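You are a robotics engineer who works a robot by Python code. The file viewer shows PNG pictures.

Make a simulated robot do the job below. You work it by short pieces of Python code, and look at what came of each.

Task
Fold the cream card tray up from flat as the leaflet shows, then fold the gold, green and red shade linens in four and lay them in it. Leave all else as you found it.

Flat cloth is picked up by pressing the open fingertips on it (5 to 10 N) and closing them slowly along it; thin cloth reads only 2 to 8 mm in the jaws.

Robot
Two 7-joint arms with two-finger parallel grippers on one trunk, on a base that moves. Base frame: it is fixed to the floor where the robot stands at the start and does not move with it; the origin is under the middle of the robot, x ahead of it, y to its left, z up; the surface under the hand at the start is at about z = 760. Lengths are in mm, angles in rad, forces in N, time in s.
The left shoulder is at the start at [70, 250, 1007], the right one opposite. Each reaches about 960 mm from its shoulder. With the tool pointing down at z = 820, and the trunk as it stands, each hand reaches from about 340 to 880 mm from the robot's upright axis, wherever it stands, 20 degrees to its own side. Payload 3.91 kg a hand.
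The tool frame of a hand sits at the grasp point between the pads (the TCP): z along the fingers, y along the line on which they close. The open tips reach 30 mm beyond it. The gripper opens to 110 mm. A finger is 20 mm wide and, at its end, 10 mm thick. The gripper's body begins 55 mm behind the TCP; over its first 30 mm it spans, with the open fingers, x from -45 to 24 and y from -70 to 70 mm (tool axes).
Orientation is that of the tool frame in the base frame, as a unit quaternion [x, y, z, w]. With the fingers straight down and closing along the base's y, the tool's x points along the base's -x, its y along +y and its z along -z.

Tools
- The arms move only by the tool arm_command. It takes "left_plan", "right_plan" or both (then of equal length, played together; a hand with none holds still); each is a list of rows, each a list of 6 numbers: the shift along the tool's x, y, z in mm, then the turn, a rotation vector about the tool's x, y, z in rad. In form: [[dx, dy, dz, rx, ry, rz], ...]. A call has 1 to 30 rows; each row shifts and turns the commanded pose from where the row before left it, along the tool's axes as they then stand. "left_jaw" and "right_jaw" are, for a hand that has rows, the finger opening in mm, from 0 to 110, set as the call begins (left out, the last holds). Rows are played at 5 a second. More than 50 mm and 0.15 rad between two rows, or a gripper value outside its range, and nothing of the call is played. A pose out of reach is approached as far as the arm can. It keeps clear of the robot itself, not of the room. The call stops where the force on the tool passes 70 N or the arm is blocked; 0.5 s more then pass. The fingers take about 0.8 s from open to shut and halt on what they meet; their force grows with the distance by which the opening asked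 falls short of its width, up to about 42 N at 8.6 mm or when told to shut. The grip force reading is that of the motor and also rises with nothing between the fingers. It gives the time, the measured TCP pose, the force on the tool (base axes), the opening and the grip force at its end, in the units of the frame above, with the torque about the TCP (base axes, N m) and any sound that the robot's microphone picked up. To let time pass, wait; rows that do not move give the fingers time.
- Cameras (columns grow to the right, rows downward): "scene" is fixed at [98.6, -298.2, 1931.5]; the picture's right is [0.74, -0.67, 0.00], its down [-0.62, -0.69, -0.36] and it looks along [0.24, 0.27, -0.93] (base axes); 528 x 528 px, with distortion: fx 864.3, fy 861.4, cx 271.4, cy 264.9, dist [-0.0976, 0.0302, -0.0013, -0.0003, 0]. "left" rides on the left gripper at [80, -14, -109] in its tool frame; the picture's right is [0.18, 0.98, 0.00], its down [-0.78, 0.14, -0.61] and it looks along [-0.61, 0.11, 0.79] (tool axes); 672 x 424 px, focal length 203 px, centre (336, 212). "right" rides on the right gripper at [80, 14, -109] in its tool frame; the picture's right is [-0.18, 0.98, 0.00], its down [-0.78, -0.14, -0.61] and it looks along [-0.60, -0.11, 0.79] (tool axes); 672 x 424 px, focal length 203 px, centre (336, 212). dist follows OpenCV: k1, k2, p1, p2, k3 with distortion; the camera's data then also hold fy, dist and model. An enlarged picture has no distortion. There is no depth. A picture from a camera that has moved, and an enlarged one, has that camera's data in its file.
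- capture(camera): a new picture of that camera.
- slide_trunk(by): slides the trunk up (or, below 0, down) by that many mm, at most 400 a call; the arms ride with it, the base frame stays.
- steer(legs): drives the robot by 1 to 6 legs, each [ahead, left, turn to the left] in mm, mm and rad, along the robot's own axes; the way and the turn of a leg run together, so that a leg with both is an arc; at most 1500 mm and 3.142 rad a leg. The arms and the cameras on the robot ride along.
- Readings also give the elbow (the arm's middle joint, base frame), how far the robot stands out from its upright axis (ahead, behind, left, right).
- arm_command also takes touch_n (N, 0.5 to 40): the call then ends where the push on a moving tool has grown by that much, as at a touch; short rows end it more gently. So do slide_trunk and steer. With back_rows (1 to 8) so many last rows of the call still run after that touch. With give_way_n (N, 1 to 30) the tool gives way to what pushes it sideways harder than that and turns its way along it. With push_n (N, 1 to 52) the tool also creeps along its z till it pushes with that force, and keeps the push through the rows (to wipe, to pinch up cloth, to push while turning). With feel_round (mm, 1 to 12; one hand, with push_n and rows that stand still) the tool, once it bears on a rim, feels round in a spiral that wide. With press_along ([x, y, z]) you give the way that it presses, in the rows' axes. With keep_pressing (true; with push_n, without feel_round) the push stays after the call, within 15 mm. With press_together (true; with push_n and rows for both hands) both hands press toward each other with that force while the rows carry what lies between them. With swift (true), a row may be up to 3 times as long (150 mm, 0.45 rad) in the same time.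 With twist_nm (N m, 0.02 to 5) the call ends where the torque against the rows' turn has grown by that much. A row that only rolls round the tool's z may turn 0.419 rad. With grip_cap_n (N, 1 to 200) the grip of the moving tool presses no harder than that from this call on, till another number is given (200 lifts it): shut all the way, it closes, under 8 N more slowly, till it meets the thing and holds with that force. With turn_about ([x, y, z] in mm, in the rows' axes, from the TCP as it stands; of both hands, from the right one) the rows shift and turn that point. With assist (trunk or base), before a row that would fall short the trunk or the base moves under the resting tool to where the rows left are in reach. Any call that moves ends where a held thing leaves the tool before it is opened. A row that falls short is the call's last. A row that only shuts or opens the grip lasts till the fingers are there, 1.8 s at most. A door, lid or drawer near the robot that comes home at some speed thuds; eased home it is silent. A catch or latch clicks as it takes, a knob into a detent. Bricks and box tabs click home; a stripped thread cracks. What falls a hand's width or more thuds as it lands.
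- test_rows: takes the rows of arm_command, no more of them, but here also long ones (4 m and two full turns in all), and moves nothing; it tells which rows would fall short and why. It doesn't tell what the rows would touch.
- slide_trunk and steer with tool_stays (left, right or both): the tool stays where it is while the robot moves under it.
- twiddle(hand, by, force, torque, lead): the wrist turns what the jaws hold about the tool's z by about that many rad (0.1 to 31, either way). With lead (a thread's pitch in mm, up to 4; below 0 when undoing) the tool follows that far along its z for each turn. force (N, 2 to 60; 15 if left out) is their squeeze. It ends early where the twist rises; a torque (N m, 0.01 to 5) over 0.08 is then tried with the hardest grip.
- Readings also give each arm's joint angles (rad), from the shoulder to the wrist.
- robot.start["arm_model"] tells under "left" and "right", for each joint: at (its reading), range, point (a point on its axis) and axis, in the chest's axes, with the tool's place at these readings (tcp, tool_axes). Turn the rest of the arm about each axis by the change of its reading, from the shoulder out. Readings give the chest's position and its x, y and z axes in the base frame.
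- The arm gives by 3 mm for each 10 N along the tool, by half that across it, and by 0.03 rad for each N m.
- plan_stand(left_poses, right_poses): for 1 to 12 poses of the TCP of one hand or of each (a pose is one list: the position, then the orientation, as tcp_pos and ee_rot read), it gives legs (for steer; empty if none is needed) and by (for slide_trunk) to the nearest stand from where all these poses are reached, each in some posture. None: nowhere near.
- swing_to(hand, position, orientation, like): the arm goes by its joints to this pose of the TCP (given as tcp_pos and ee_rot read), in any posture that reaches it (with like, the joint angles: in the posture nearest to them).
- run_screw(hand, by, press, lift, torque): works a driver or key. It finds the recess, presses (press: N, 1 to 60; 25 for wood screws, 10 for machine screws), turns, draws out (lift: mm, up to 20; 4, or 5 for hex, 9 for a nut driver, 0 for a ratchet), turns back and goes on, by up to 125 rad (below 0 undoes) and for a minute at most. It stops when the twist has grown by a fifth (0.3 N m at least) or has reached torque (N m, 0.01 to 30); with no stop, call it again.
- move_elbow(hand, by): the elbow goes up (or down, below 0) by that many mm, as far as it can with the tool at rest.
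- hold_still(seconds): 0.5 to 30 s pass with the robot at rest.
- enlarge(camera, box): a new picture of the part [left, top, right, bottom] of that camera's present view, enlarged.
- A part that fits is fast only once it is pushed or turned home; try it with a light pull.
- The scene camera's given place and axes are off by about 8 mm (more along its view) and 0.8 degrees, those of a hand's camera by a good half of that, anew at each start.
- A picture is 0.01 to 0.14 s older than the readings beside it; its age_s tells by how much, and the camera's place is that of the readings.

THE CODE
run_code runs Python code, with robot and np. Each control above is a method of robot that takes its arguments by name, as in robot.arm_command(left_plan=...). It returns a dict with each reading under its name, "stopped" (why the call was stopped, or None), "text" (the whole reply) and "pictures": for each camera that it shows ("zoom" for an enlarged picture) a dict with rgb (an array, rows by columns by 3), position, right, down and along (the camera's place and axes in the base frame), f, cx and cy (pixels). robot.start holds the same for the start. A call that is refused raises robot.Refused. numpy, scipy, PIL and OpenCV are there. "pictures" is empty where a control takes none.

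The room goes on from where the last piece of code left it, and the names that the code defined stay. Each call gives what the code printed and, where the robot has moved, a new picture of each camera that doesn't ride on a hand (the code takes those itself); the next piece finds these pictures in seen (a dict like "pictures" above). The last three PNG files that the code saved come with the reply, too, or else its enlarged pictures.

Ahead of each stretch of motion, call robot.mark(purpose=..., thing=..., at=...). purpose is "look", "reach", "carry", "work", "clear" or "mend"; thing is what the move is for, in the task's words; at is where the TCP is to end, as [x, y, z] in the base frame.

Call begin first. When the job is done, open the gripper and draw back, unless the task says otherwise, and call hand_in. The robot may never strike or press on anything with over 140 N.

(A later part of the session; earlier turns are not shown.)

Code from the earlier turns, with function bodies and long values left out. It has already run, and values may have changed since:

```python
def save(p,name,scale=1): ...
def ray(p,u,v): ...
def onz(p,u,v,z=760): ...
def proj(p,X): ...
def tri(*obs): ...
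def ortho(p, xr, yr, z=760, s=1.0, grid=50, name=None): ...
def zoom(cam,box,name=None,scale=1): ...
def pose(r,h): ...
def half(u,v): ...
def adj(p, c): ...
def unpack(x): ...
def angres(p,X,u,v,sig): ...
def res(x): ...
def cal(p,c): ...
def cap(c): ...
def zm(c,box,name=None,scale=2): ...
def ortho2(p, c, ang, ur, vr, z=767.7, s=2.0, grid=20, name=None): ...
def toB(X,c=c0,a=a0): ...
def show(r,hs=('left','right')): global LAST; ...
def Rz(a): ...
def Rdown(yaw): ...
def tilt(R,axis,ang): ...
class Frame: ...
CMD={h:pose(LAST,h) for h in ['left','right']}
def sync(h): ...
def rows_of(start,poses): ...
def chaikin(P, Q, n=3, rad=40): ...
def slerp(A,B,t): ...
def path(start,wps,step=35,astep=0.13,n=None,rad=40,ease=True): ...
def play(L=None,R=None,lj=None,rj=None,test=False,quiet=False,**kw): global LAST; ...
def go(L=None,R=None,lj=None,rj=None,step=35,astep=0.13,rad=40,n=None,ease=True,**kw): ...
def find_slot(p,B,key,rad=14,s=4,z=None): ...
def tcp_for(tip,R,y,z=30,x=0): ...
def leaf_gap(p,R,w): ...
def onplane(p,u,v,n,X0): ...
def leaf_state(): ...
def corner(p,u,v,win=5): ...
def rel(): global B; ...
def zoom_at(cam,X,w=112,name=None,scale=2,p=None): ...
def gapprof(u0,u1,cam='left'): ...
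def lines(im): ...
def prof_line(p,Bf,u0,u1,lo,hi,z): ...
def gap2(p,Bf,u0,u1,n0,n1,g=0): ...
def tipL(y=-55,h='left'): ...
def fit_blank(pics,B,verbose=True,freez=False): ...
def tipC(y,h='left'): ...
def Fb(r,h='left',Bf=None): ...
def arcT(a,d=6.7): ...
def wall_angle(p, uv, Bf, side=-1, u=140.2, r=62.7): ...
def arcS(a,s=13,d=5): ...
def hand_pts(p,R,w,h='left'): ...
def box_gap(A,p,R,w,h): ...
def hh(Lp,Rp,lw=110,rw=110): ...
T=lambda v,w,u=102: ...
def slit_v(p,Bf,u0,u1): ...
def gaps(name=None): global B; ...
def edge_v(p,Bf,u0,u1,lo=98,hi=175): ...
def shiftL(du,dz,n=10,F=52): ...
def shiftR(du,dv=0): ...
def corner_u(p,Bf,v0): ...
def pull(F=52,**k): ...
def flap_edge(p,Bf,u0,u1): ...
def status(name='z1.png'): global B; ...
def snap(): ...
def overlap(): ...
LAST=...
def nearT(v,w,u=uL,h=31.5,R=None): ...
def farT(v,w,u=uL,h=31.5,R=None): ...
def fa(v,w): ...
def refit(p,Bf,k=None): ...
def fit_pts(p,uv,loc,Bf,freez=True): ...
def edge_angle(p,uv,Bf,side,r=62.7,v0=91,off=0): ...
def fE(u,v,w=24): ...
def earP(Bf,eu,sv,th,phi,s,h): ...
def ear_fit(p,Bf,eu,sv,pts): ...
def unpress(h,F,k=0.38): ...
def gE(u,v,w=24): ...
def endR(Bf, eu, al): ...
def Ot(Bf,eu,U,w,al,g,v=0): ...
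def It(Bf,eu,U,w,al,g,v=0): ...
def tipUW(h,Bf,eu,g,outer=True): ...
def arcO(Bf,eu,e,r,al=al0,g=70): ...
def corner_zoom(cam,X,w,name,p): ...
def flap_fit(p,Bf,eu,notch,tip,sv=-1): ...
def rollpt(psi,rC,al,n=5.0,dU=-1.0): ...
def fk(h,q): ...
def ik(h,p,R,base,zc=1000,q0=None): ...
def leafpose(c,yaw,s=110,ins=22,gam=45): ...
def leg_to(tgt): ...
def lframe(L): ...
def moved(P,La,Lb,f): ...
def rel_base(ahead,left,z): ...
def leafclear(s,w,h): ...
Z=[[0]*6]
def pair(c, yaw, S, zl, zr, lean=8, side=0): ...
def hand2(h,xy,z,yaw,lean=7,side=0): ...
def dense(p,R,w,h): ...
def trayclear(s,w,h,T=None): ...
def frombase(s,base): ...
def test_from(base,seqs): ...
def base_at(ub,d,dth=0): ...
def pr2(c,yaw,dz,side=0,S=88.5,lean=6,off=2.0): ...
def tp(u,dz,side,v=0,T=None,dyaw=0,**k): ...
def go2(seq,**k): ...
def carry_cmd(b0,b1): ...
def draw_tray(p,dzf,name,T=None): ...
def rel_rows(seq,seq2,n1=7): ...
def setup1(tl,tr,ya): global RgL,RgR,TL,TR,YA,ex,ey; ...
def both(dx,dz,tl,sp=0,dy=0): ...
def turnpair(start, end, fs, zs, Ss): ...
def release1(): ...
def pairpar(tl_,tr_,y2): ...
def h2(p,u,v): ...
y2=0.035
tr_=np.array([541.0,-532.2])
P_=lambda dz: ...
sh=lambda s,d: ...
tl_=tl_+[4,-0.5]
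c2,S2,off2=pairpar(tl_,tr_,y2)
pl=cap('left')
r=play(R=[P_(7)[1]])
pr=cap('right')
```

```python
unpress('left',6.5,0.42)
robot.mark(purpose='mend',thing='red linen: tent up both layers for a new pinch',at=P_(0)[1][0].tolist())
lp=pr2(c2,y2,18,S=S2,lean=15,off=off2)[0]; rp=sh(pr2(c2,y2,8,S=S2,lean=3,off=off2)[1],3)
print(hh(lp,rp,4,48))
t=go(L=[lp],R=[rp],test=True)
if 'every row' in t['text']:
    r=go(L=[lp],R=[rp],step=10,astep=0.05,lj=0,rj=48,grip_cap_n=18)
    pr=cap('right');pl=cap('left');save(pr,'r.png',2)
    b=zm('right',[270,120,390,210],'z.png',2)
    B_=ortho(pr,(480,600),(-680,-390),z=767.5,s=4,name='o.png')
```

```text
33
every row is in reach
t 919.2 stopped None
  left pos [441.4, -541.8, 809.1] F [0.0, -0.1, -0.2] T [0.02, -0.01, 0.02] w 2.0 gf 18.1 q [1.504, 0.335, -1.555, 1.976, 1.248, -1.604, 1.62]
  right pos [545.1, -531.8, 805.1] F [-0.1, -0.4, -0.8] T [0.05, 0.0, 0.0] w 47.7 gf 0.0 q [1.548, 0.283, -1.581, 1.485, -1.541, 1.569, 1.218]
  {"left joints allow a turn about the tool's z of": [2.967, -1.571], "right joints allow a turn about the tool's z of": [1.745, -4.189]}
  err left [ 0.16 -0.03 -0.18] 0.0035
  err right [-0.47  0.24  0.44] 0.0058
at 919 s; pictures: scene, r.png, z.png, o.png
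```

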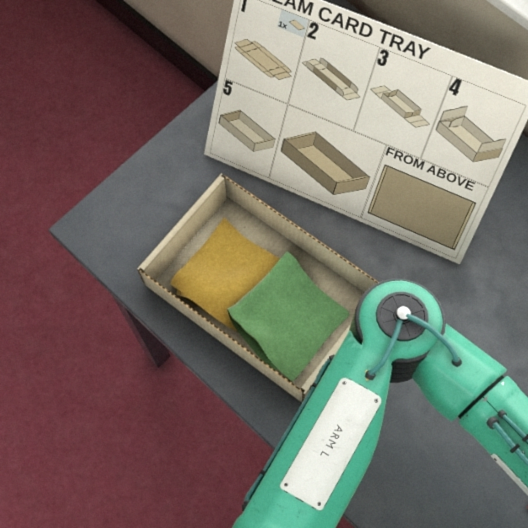

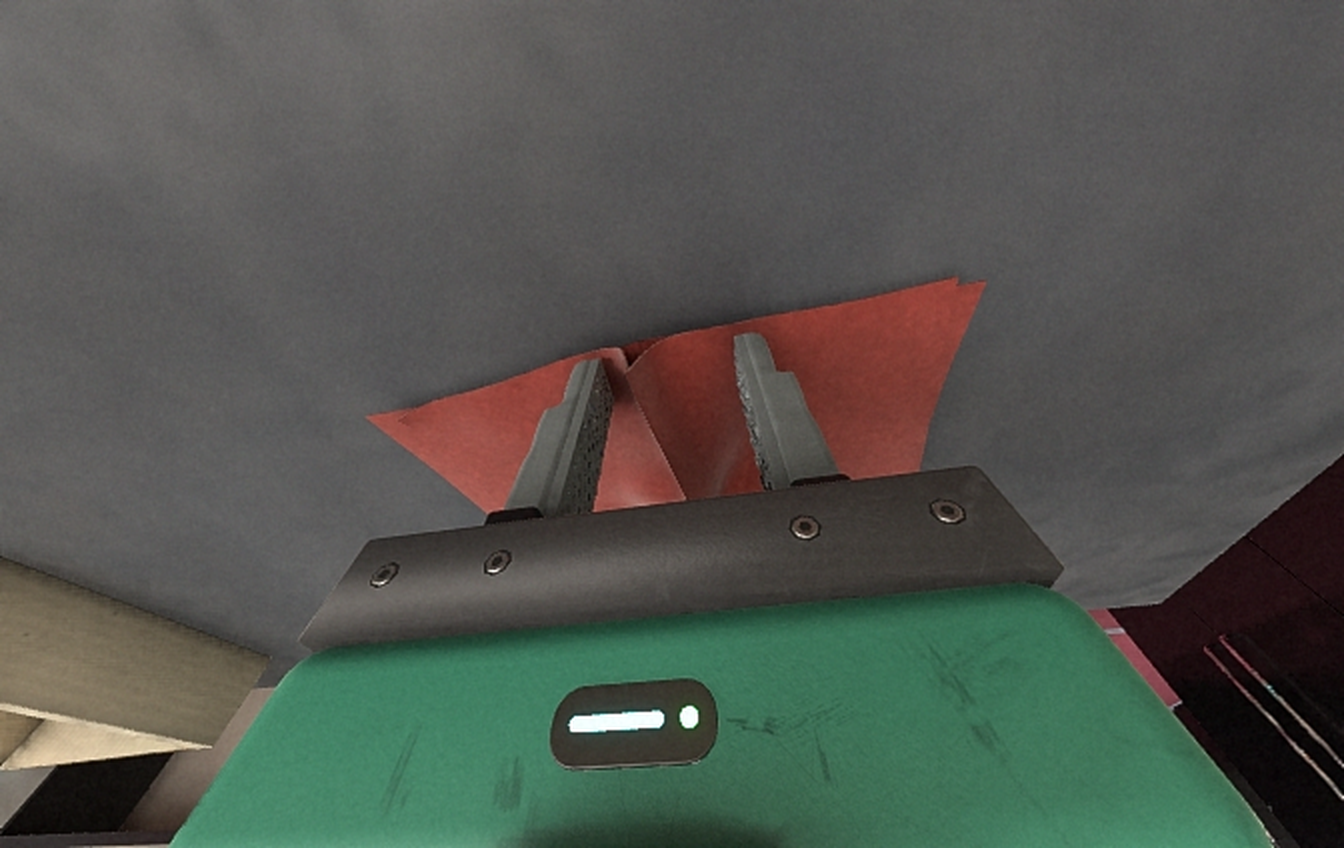

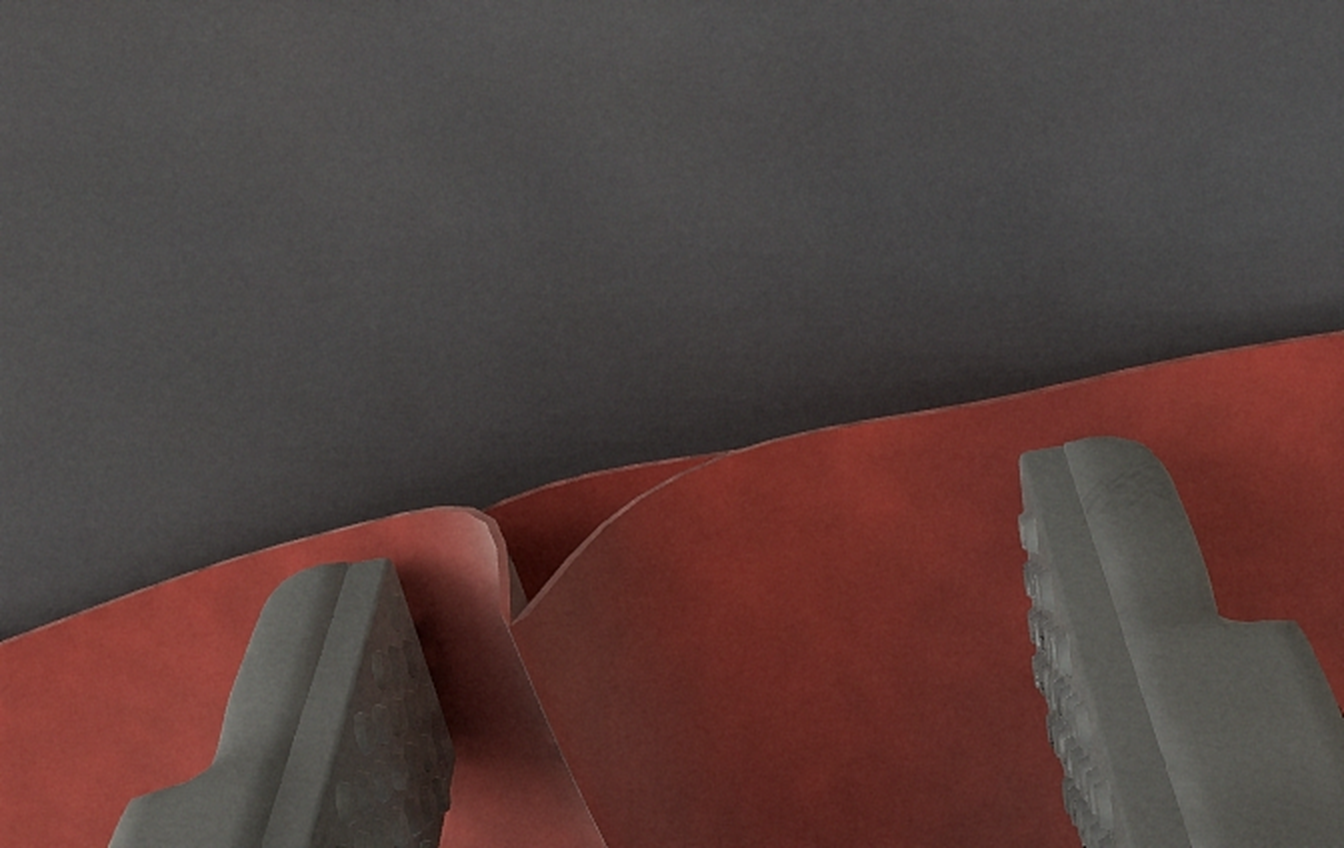

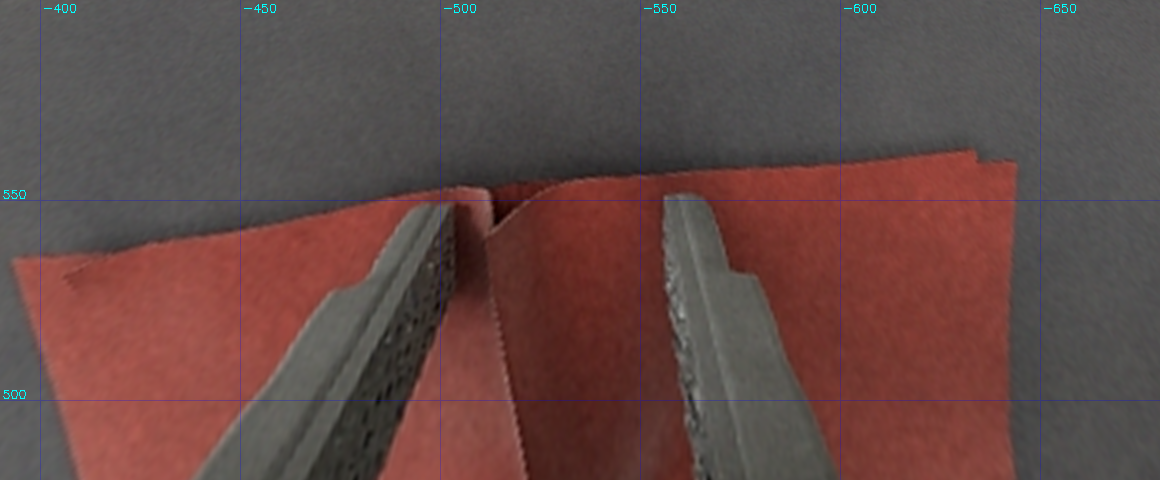

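```python
y3=0.14
lp=pr2(c2,y2,24,S=S2,lean=17,off=off2)[0]
rp=lambda dz,x=520,y=-524: hand2('right',(x,y),766.7+dz,y3,lean=9)
print(hh(lp,rp(7),4,48),hh(lp,rp(0),4,48))
Rw=[rp(17,537,-526),rp(15,524,-524),rp(6)]
t=go(L=[lp],R=Rw,test=True)
if 'every row' in t['text'] and hh(lp,rp(0),4,48)>=12:
    robot.mark(purpose='mend',thing='red linen: pinch both layers anew',at=rp(0)[0].tolist())
    r=go(L=[lp],R=Rw,step=10,astep=0.06,rad=5,quiet=True)
    r=robot.arm_command(right_plan=Z*4,push_n=9); show(r)
    pr=cap('right');pl=cap('left');save(pr,'r.png',2);save(pl,'l.png',2)
    B_=ortho(pr,(480,600),(-680,-390),z=767.5,s=4,name='o.png')
```

```text
18 19
every row is in reach
t 922.2 stopped None
  left pos [439.3, -541.5, 814.1] F [0.4, -0.6, -0.3] T [0.08, 0.02, 0.05] w 2.0 gf 17.8 q [1.513, 0.335, -1.559, 2.002, 1.215, -1.609, 1.642]
  right pos [523.3, -523.7, 796.3] F [1.4, 0.1, 9.8] T [-0.11, -0.07, 0.01] w 47.7 gf 0.0 q [1.525, 0.255, -1.578, 1.473, -1.482, 1.613, 1.129]
  {'left_mean force': [0.35, -0.36, -0.25], 'right_mean force': [0.77, 0.06, 3.8], "right joints allow a turn about the tool's z of": [1.92, -4.014]}
at 922 s; pictures: scene, r.png, l.png, o.png
```

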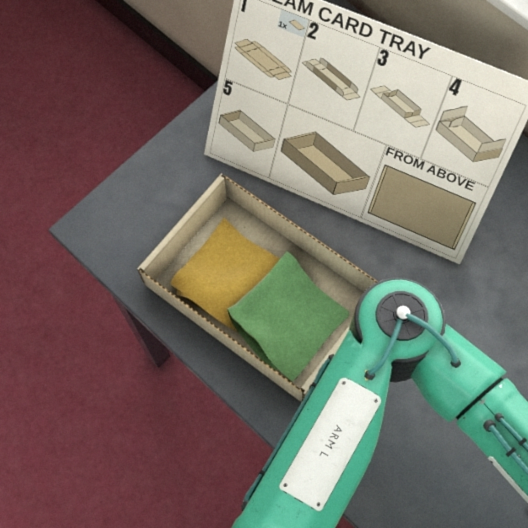

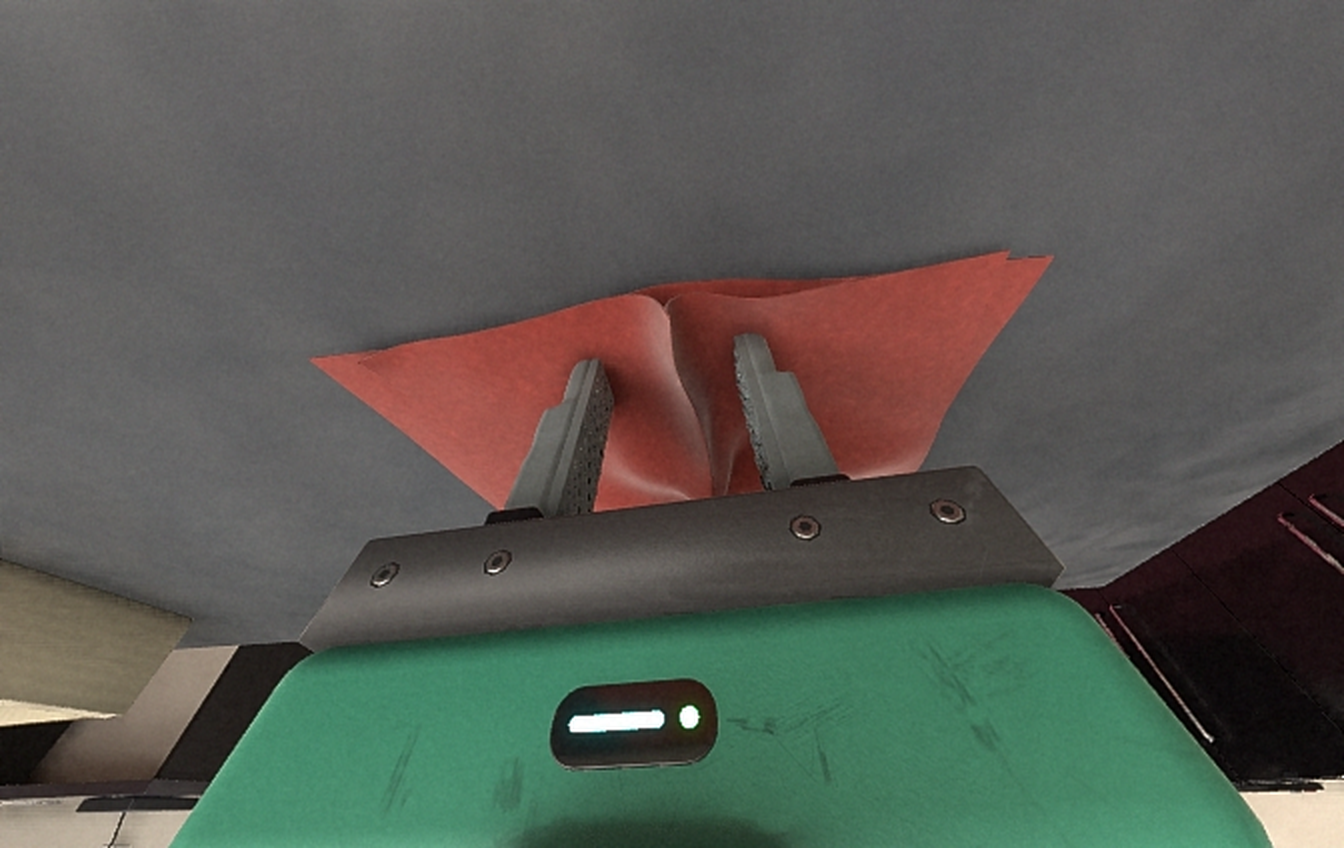

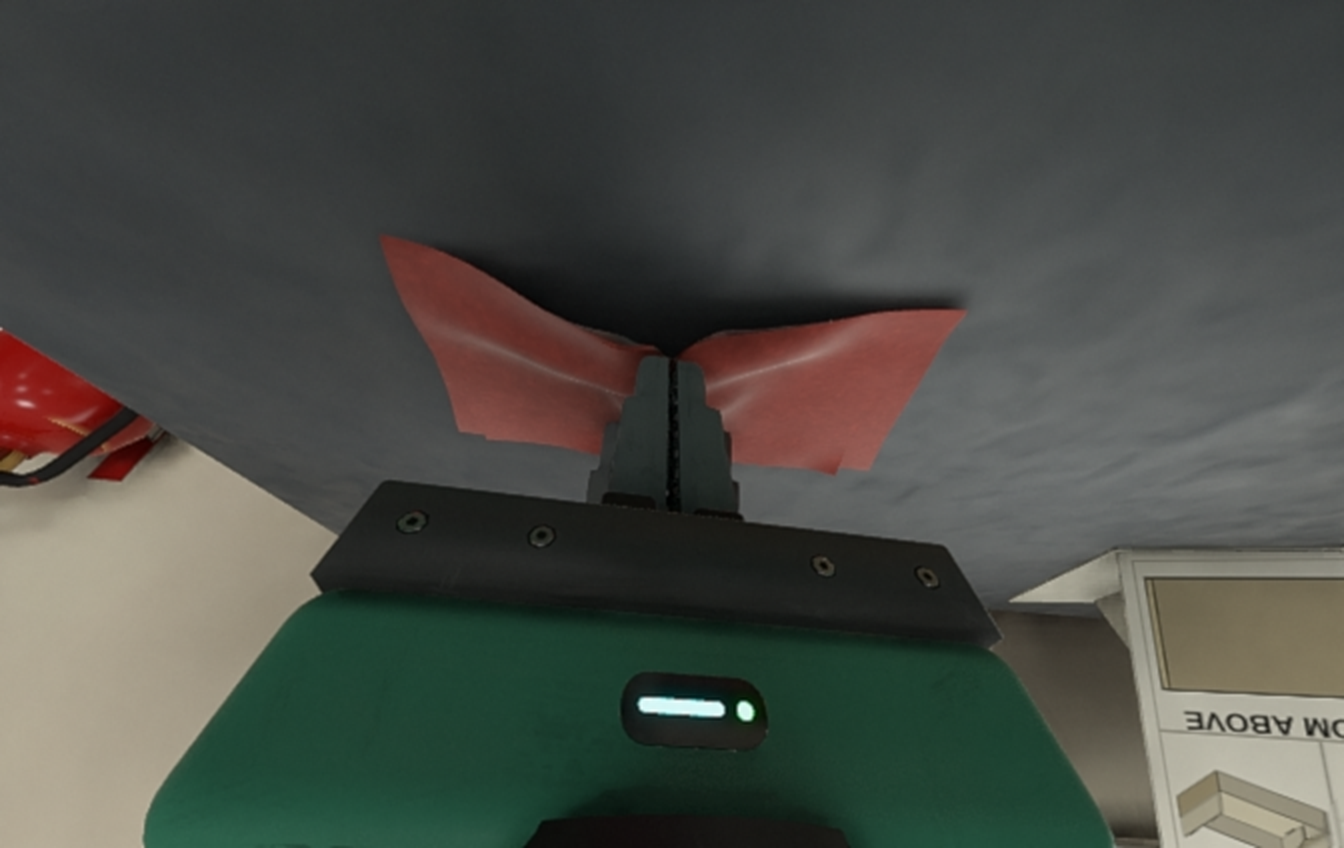

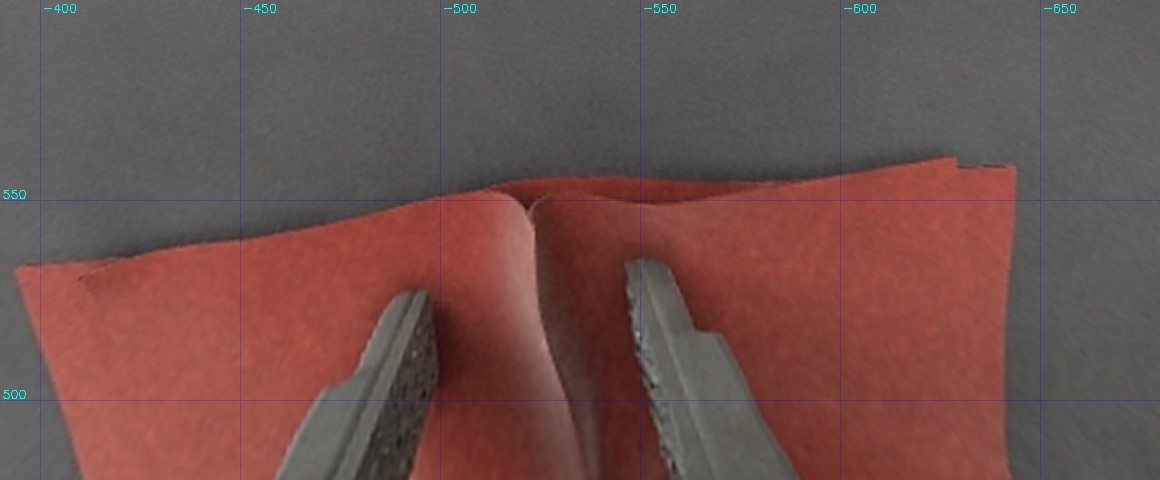

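```python
r=robot.arm_command(right_plan=Z*4,push_n=9,right_jaw=32,grip_cap_n=7.5); show(r)
pr=cap('right');save(pr,'r.png',2)
B_=ortho(pr,(480,600),(-680,-390),z=767.5,s=4,name='o.png')
```

```text
t 924.4 stopped None
  left pos [439.4, -541.6, 814.1] F [0.3, -0.5, -0.1] T [0.07, 0.02, 0.04] w 2.0 gf 17.5 q [1.513, 0.335, -1.559, 2.002, 1.215, -1.611, 1.642]
  right pos [523.2, -523.7, 796.4] F [0.3, -0.9, 7.6] T [-0.08, -0.02, -0.01] w 31.5 gf 0.6 q [1.524, 0.257, -1.576, 1.47, -1.477, 1.613, 1.126]
  {'left_mean force': [0.4, -0.37, -0.19], 'right_mean force': [1.0, -0.39, 8.98], "right joints allow a turn about the tool's z of": [1.92, -4.014]}
at 924 s; pictures: scene, r.png, o.png
```

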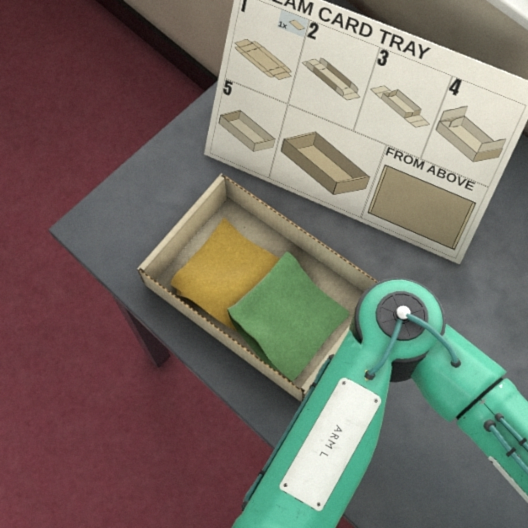

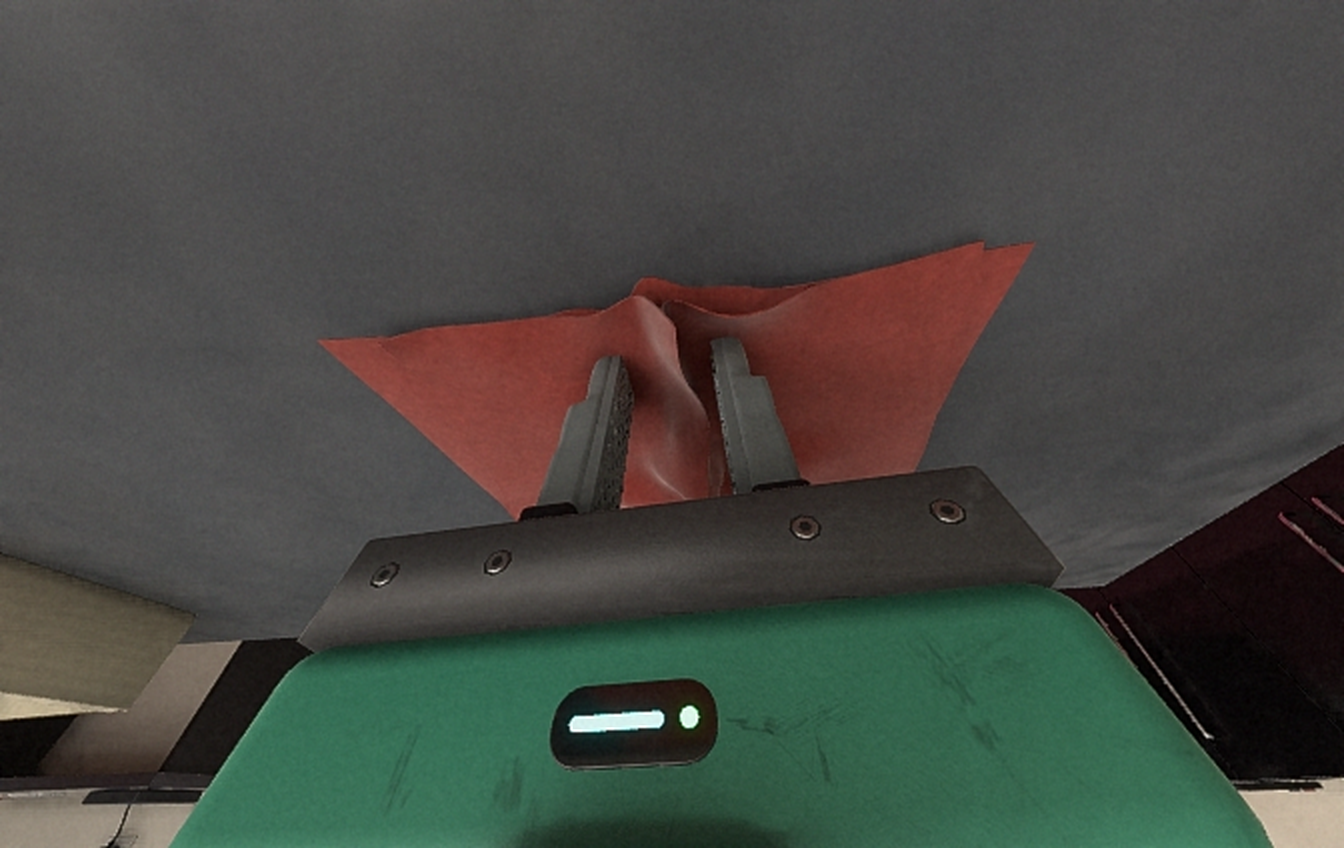

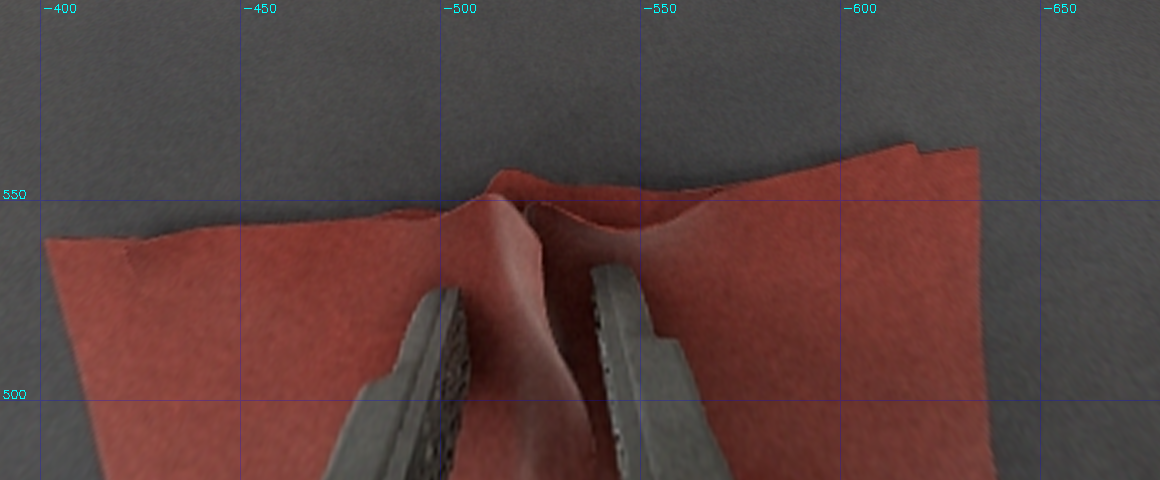

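```python
robot.mark(purpose='mend',thing='red linen: draw both layers even',at=LAST['right_tcp_pos'])
r=robot.arm_command(right_plan=Z*4,push_n=8,right_jaw=78); show(r)
pr=cap('right');pl=cap('left');save(pr,'r.png',2);save(pl,'l.png',2)
B_=ortho(pr,(480,600),(-680,-370),z=767.5,s=4,name='o.png')
```

```text
t 925.8 stopped None
  left pos [439.4, -541.5, 814.1] F [0.7, -0.4, -0.6] T [0.05, 0.03, 0.03] w 2.0 gf 17.3 q [1.513, 0.335, -1.559, 2.0, 1.215, -1.609, 1.641]
  right pos [523.0, -522.9, 796.1] F [-1.5, 0.5, 8.0] T [-0.17, 0.01, -0.03] w 77.6 gf 0.1 q [1.525, 0.253, -1.578, 1.471, -1.48, 1.614, 1.129]
  {'left_mean force': [0.72, -0.56, -0.39], 'right_mean force': [-0.7, 1.19, 8.05], "right joints allow a turn about the tool's z of": [1.92, -4.014]}
at 926 s; pictures: scene, r.png, l.png, o.png
```

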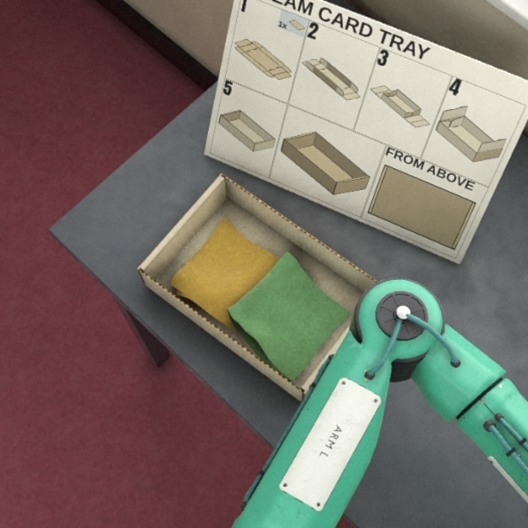

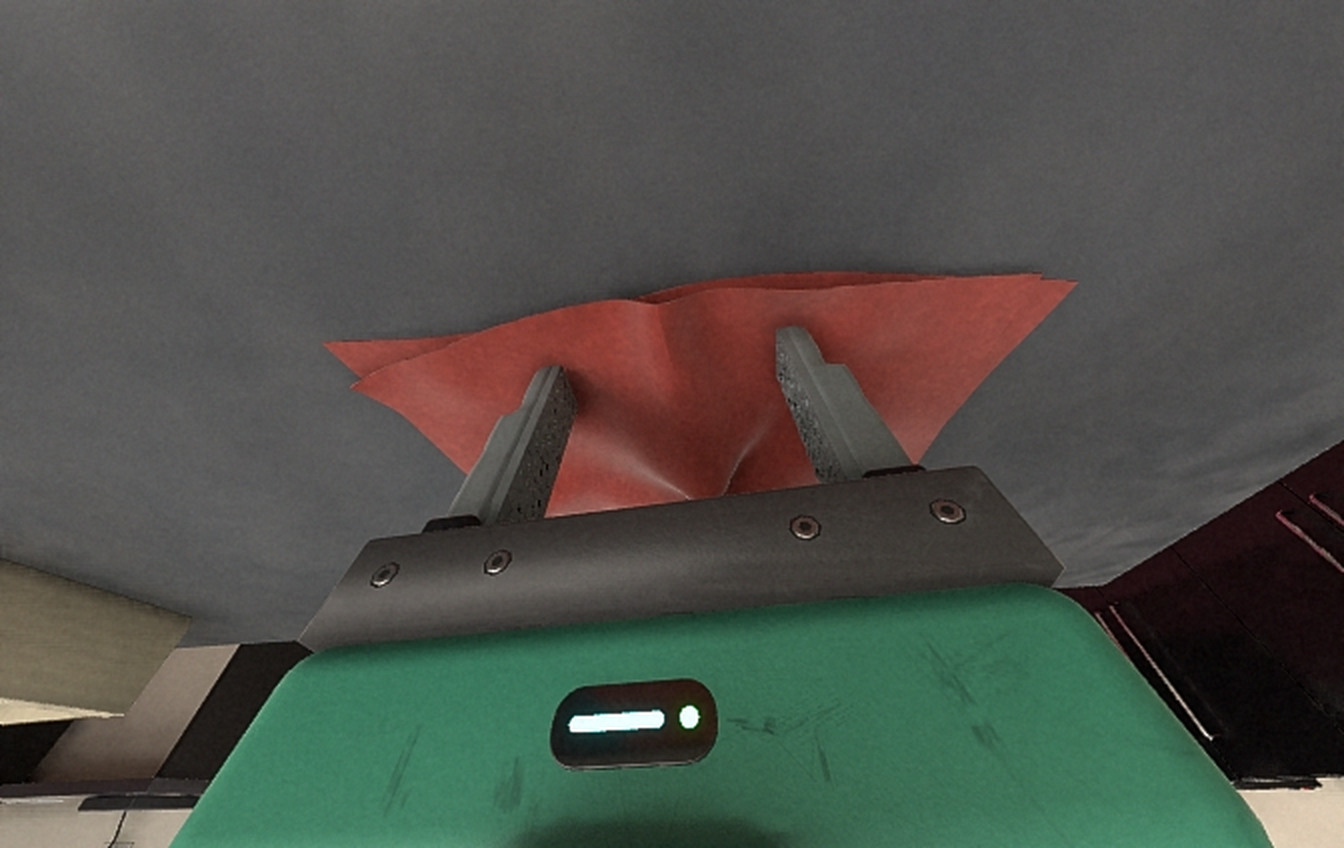

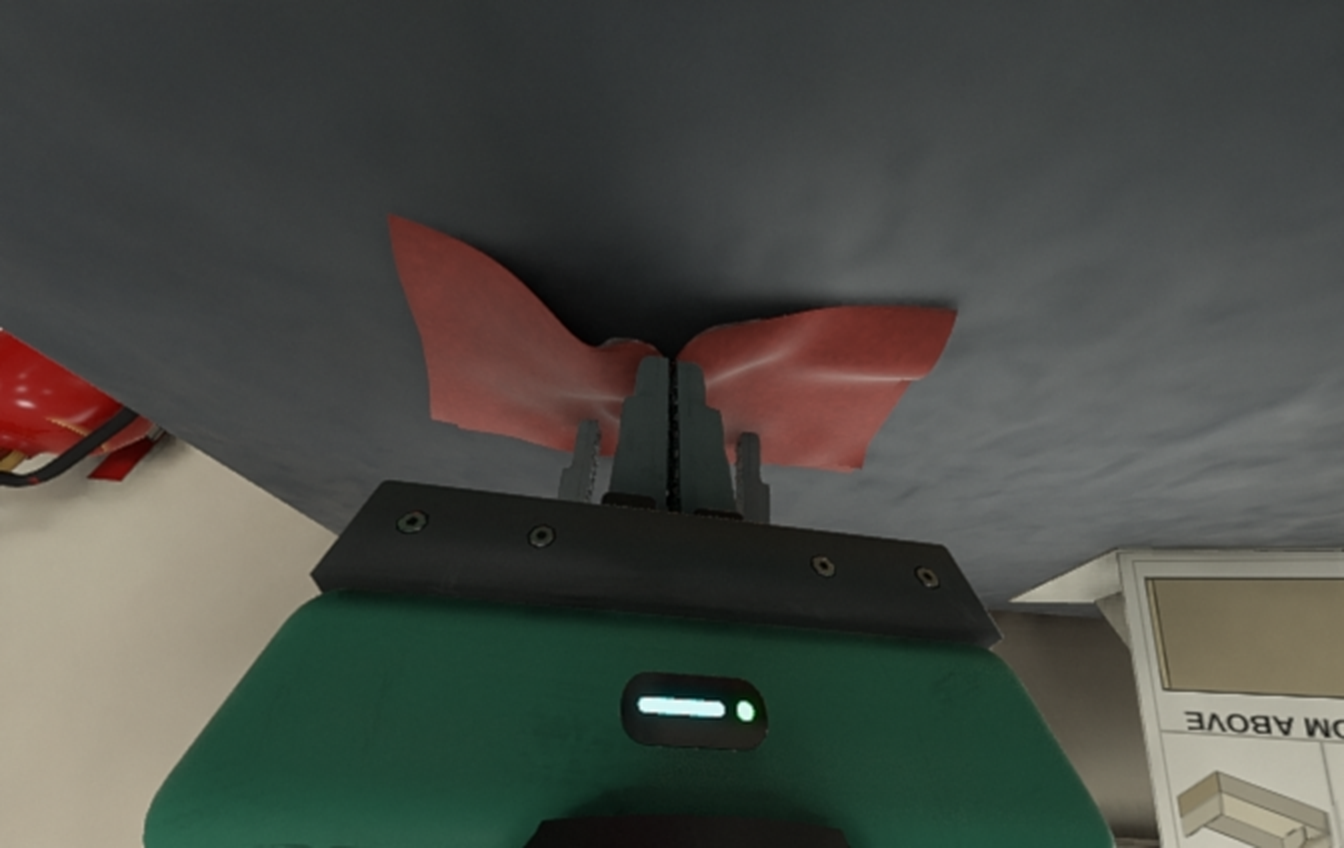

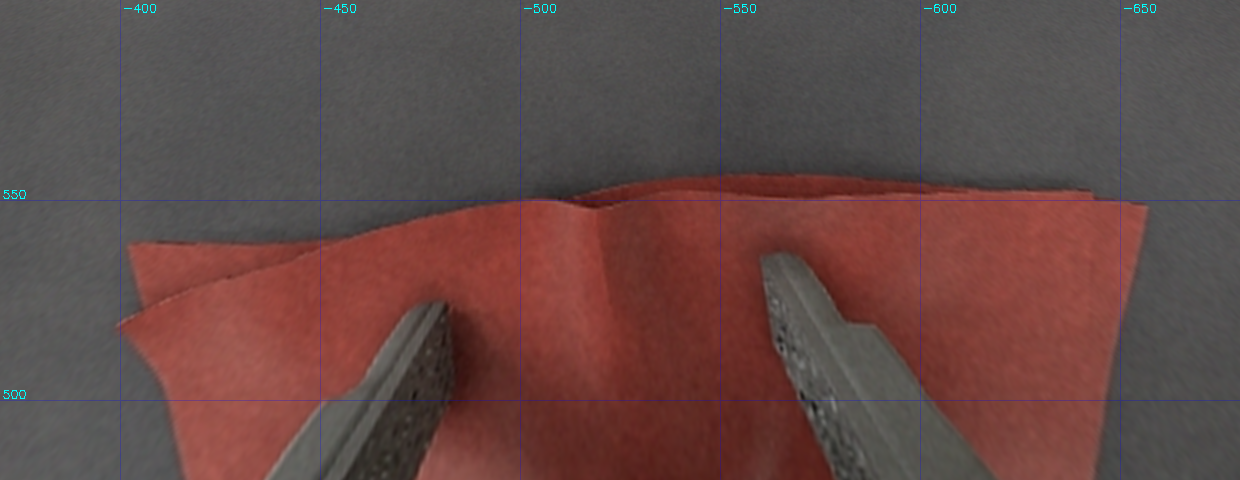

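```python
robot.mark(purpose='work',thing='red linen: pinch both layers for the second fold',at=LAST['right_tcp_pos'])
r=robot.arm_command(right_plan=Z*5,push_n=9,right_jaw=40,grip_cap_n=7.5); show(r)
pr=cap('right');pl=cap('left');save(pr,'r.png',2)
B_=ortho(pr,(480,600),(-680,-370),z=767.5,s=4,name='o.png')
b=zm('right',[270,120,390,210],'z.png',2)
```

```text
t 929.6 stopped None
  left pos [439.3, -541.6, 814.2] F [0.3, -0.6, -0.1] T [0.07, 0.02, 0.04] w 2.0 gf 17.5 q [1.513, 0.335, -1.559, 2.002, 1.215, -1.609, 1.642]
  right pos [523.4, -523.4, 796.4] F [0.0, -1.1, 7.8] T [-0.04, -0.03, -0.02] w 38.9 gf 1.8 q [1.524, 0.255, -1.578, 1.47, -1.48, 1.614, 1.134]
  {'left_mean force': [0.33, -0.52, -0.06], 'right_mean force': [-0.33, -1.17, 9.43], "right joints allow a turn about the tool's z of": [1.92, -4.014]}
at 930 s; pictures: scene, r.png, o.png, z.png
```

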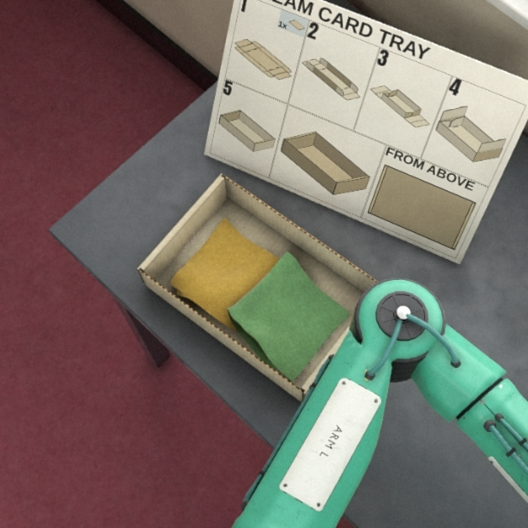

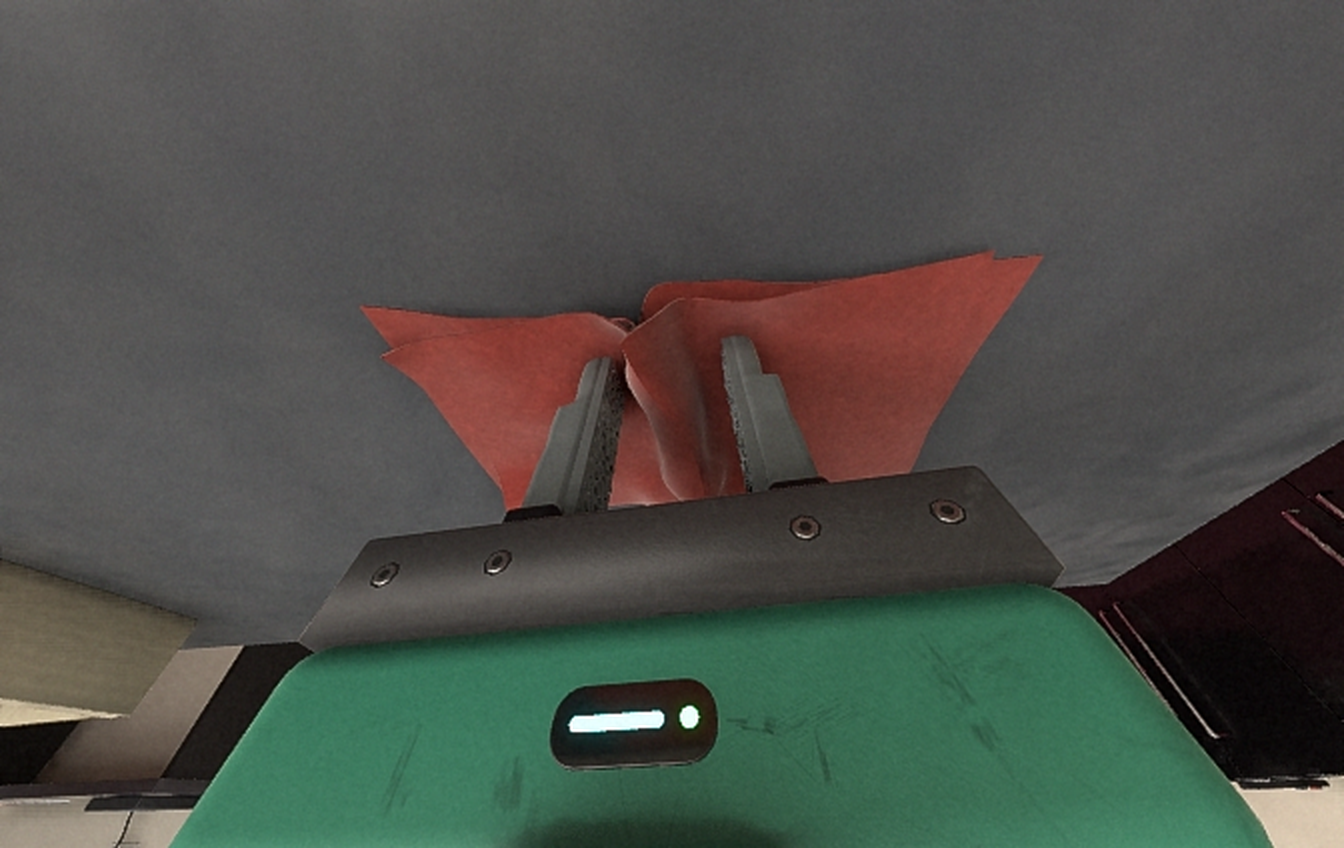

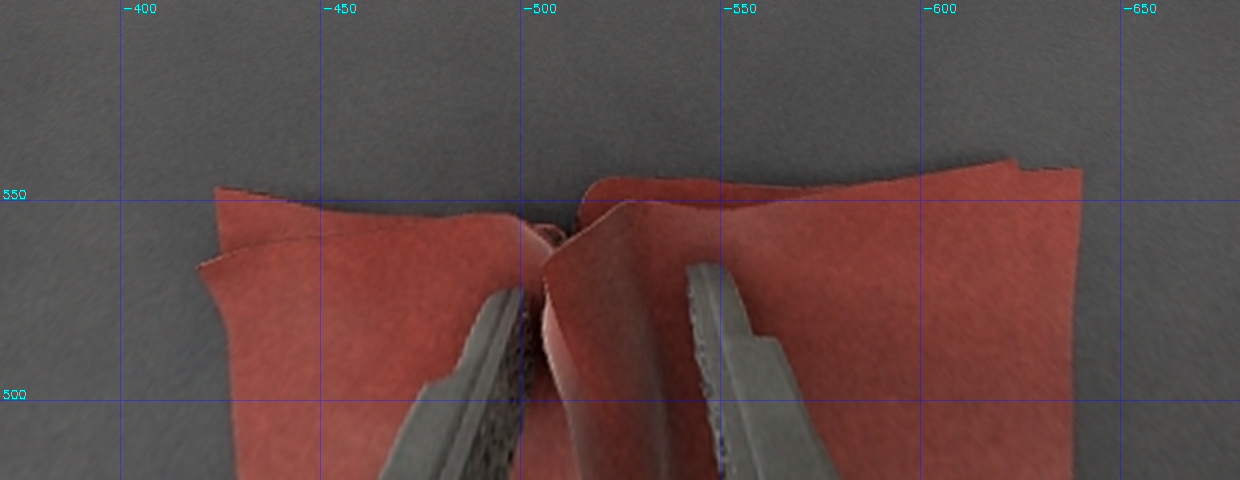

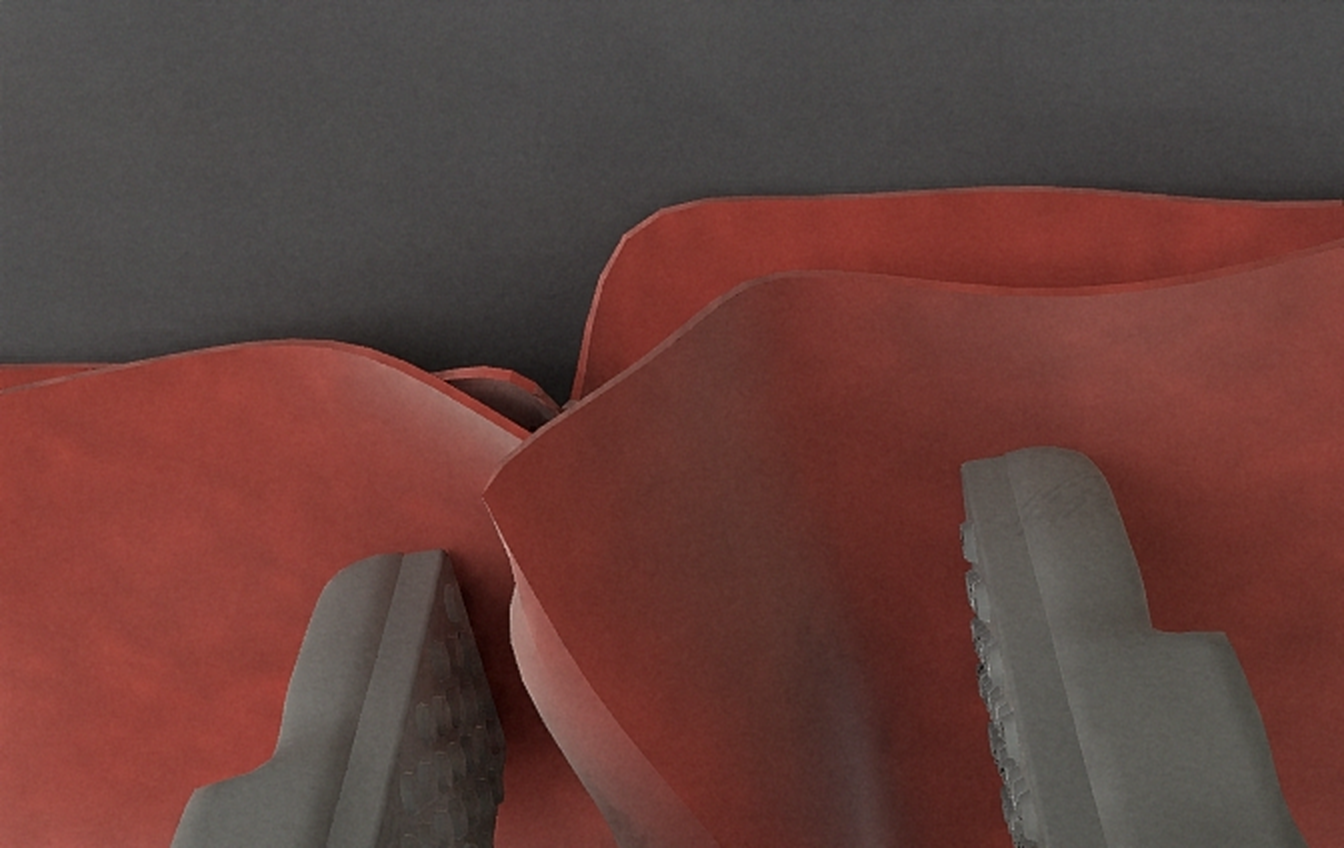

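```python
unpress('right',8.5,0.49)
r=play(R=[rp(3.5,519,-524)],quiet=True)
r=robot.arm_command(right_plan=Z*4,right_jaw=0,grip_cap_n=20); show(r)
pr=cap('right');pl=cap('left');save(pr,'r.png',2)
B_=ortho(pr,(480,600),(-680,-370),z=767.5,s=4,name='o.png')
b=zm('right',[270,120,390,210],'z.png',2)
```

```text
t 933.0 stopped None
  left pos [439.5, -541.5, 814.1] F [0.1, -0.5, 0.0] T [0.06, 0.0, 0.04] w 2.0 gf 17.6 q [1.513, 0.335, -1.559, 2.002, 1.215, -1.611, 1.642]
  right pos [523.4, -524.3, 799.6] F [0.1, -0.2, 0.2] T [0.03, 0.05, 0.0] w 2.8 gf 21.4 q [1.525, 0.258, -1.571, 1.471, -1.47, 1.62, 1.131]
  {'left_mean force': [0.25, -0.44, -0.14], 'right_mean force': [0.17, -0.15, -0.25], "right joints allow a turn about the tool's z of": [1.92, -4.014]}
at 933 s; pictures: scene, r.png, o.png, z.png
```

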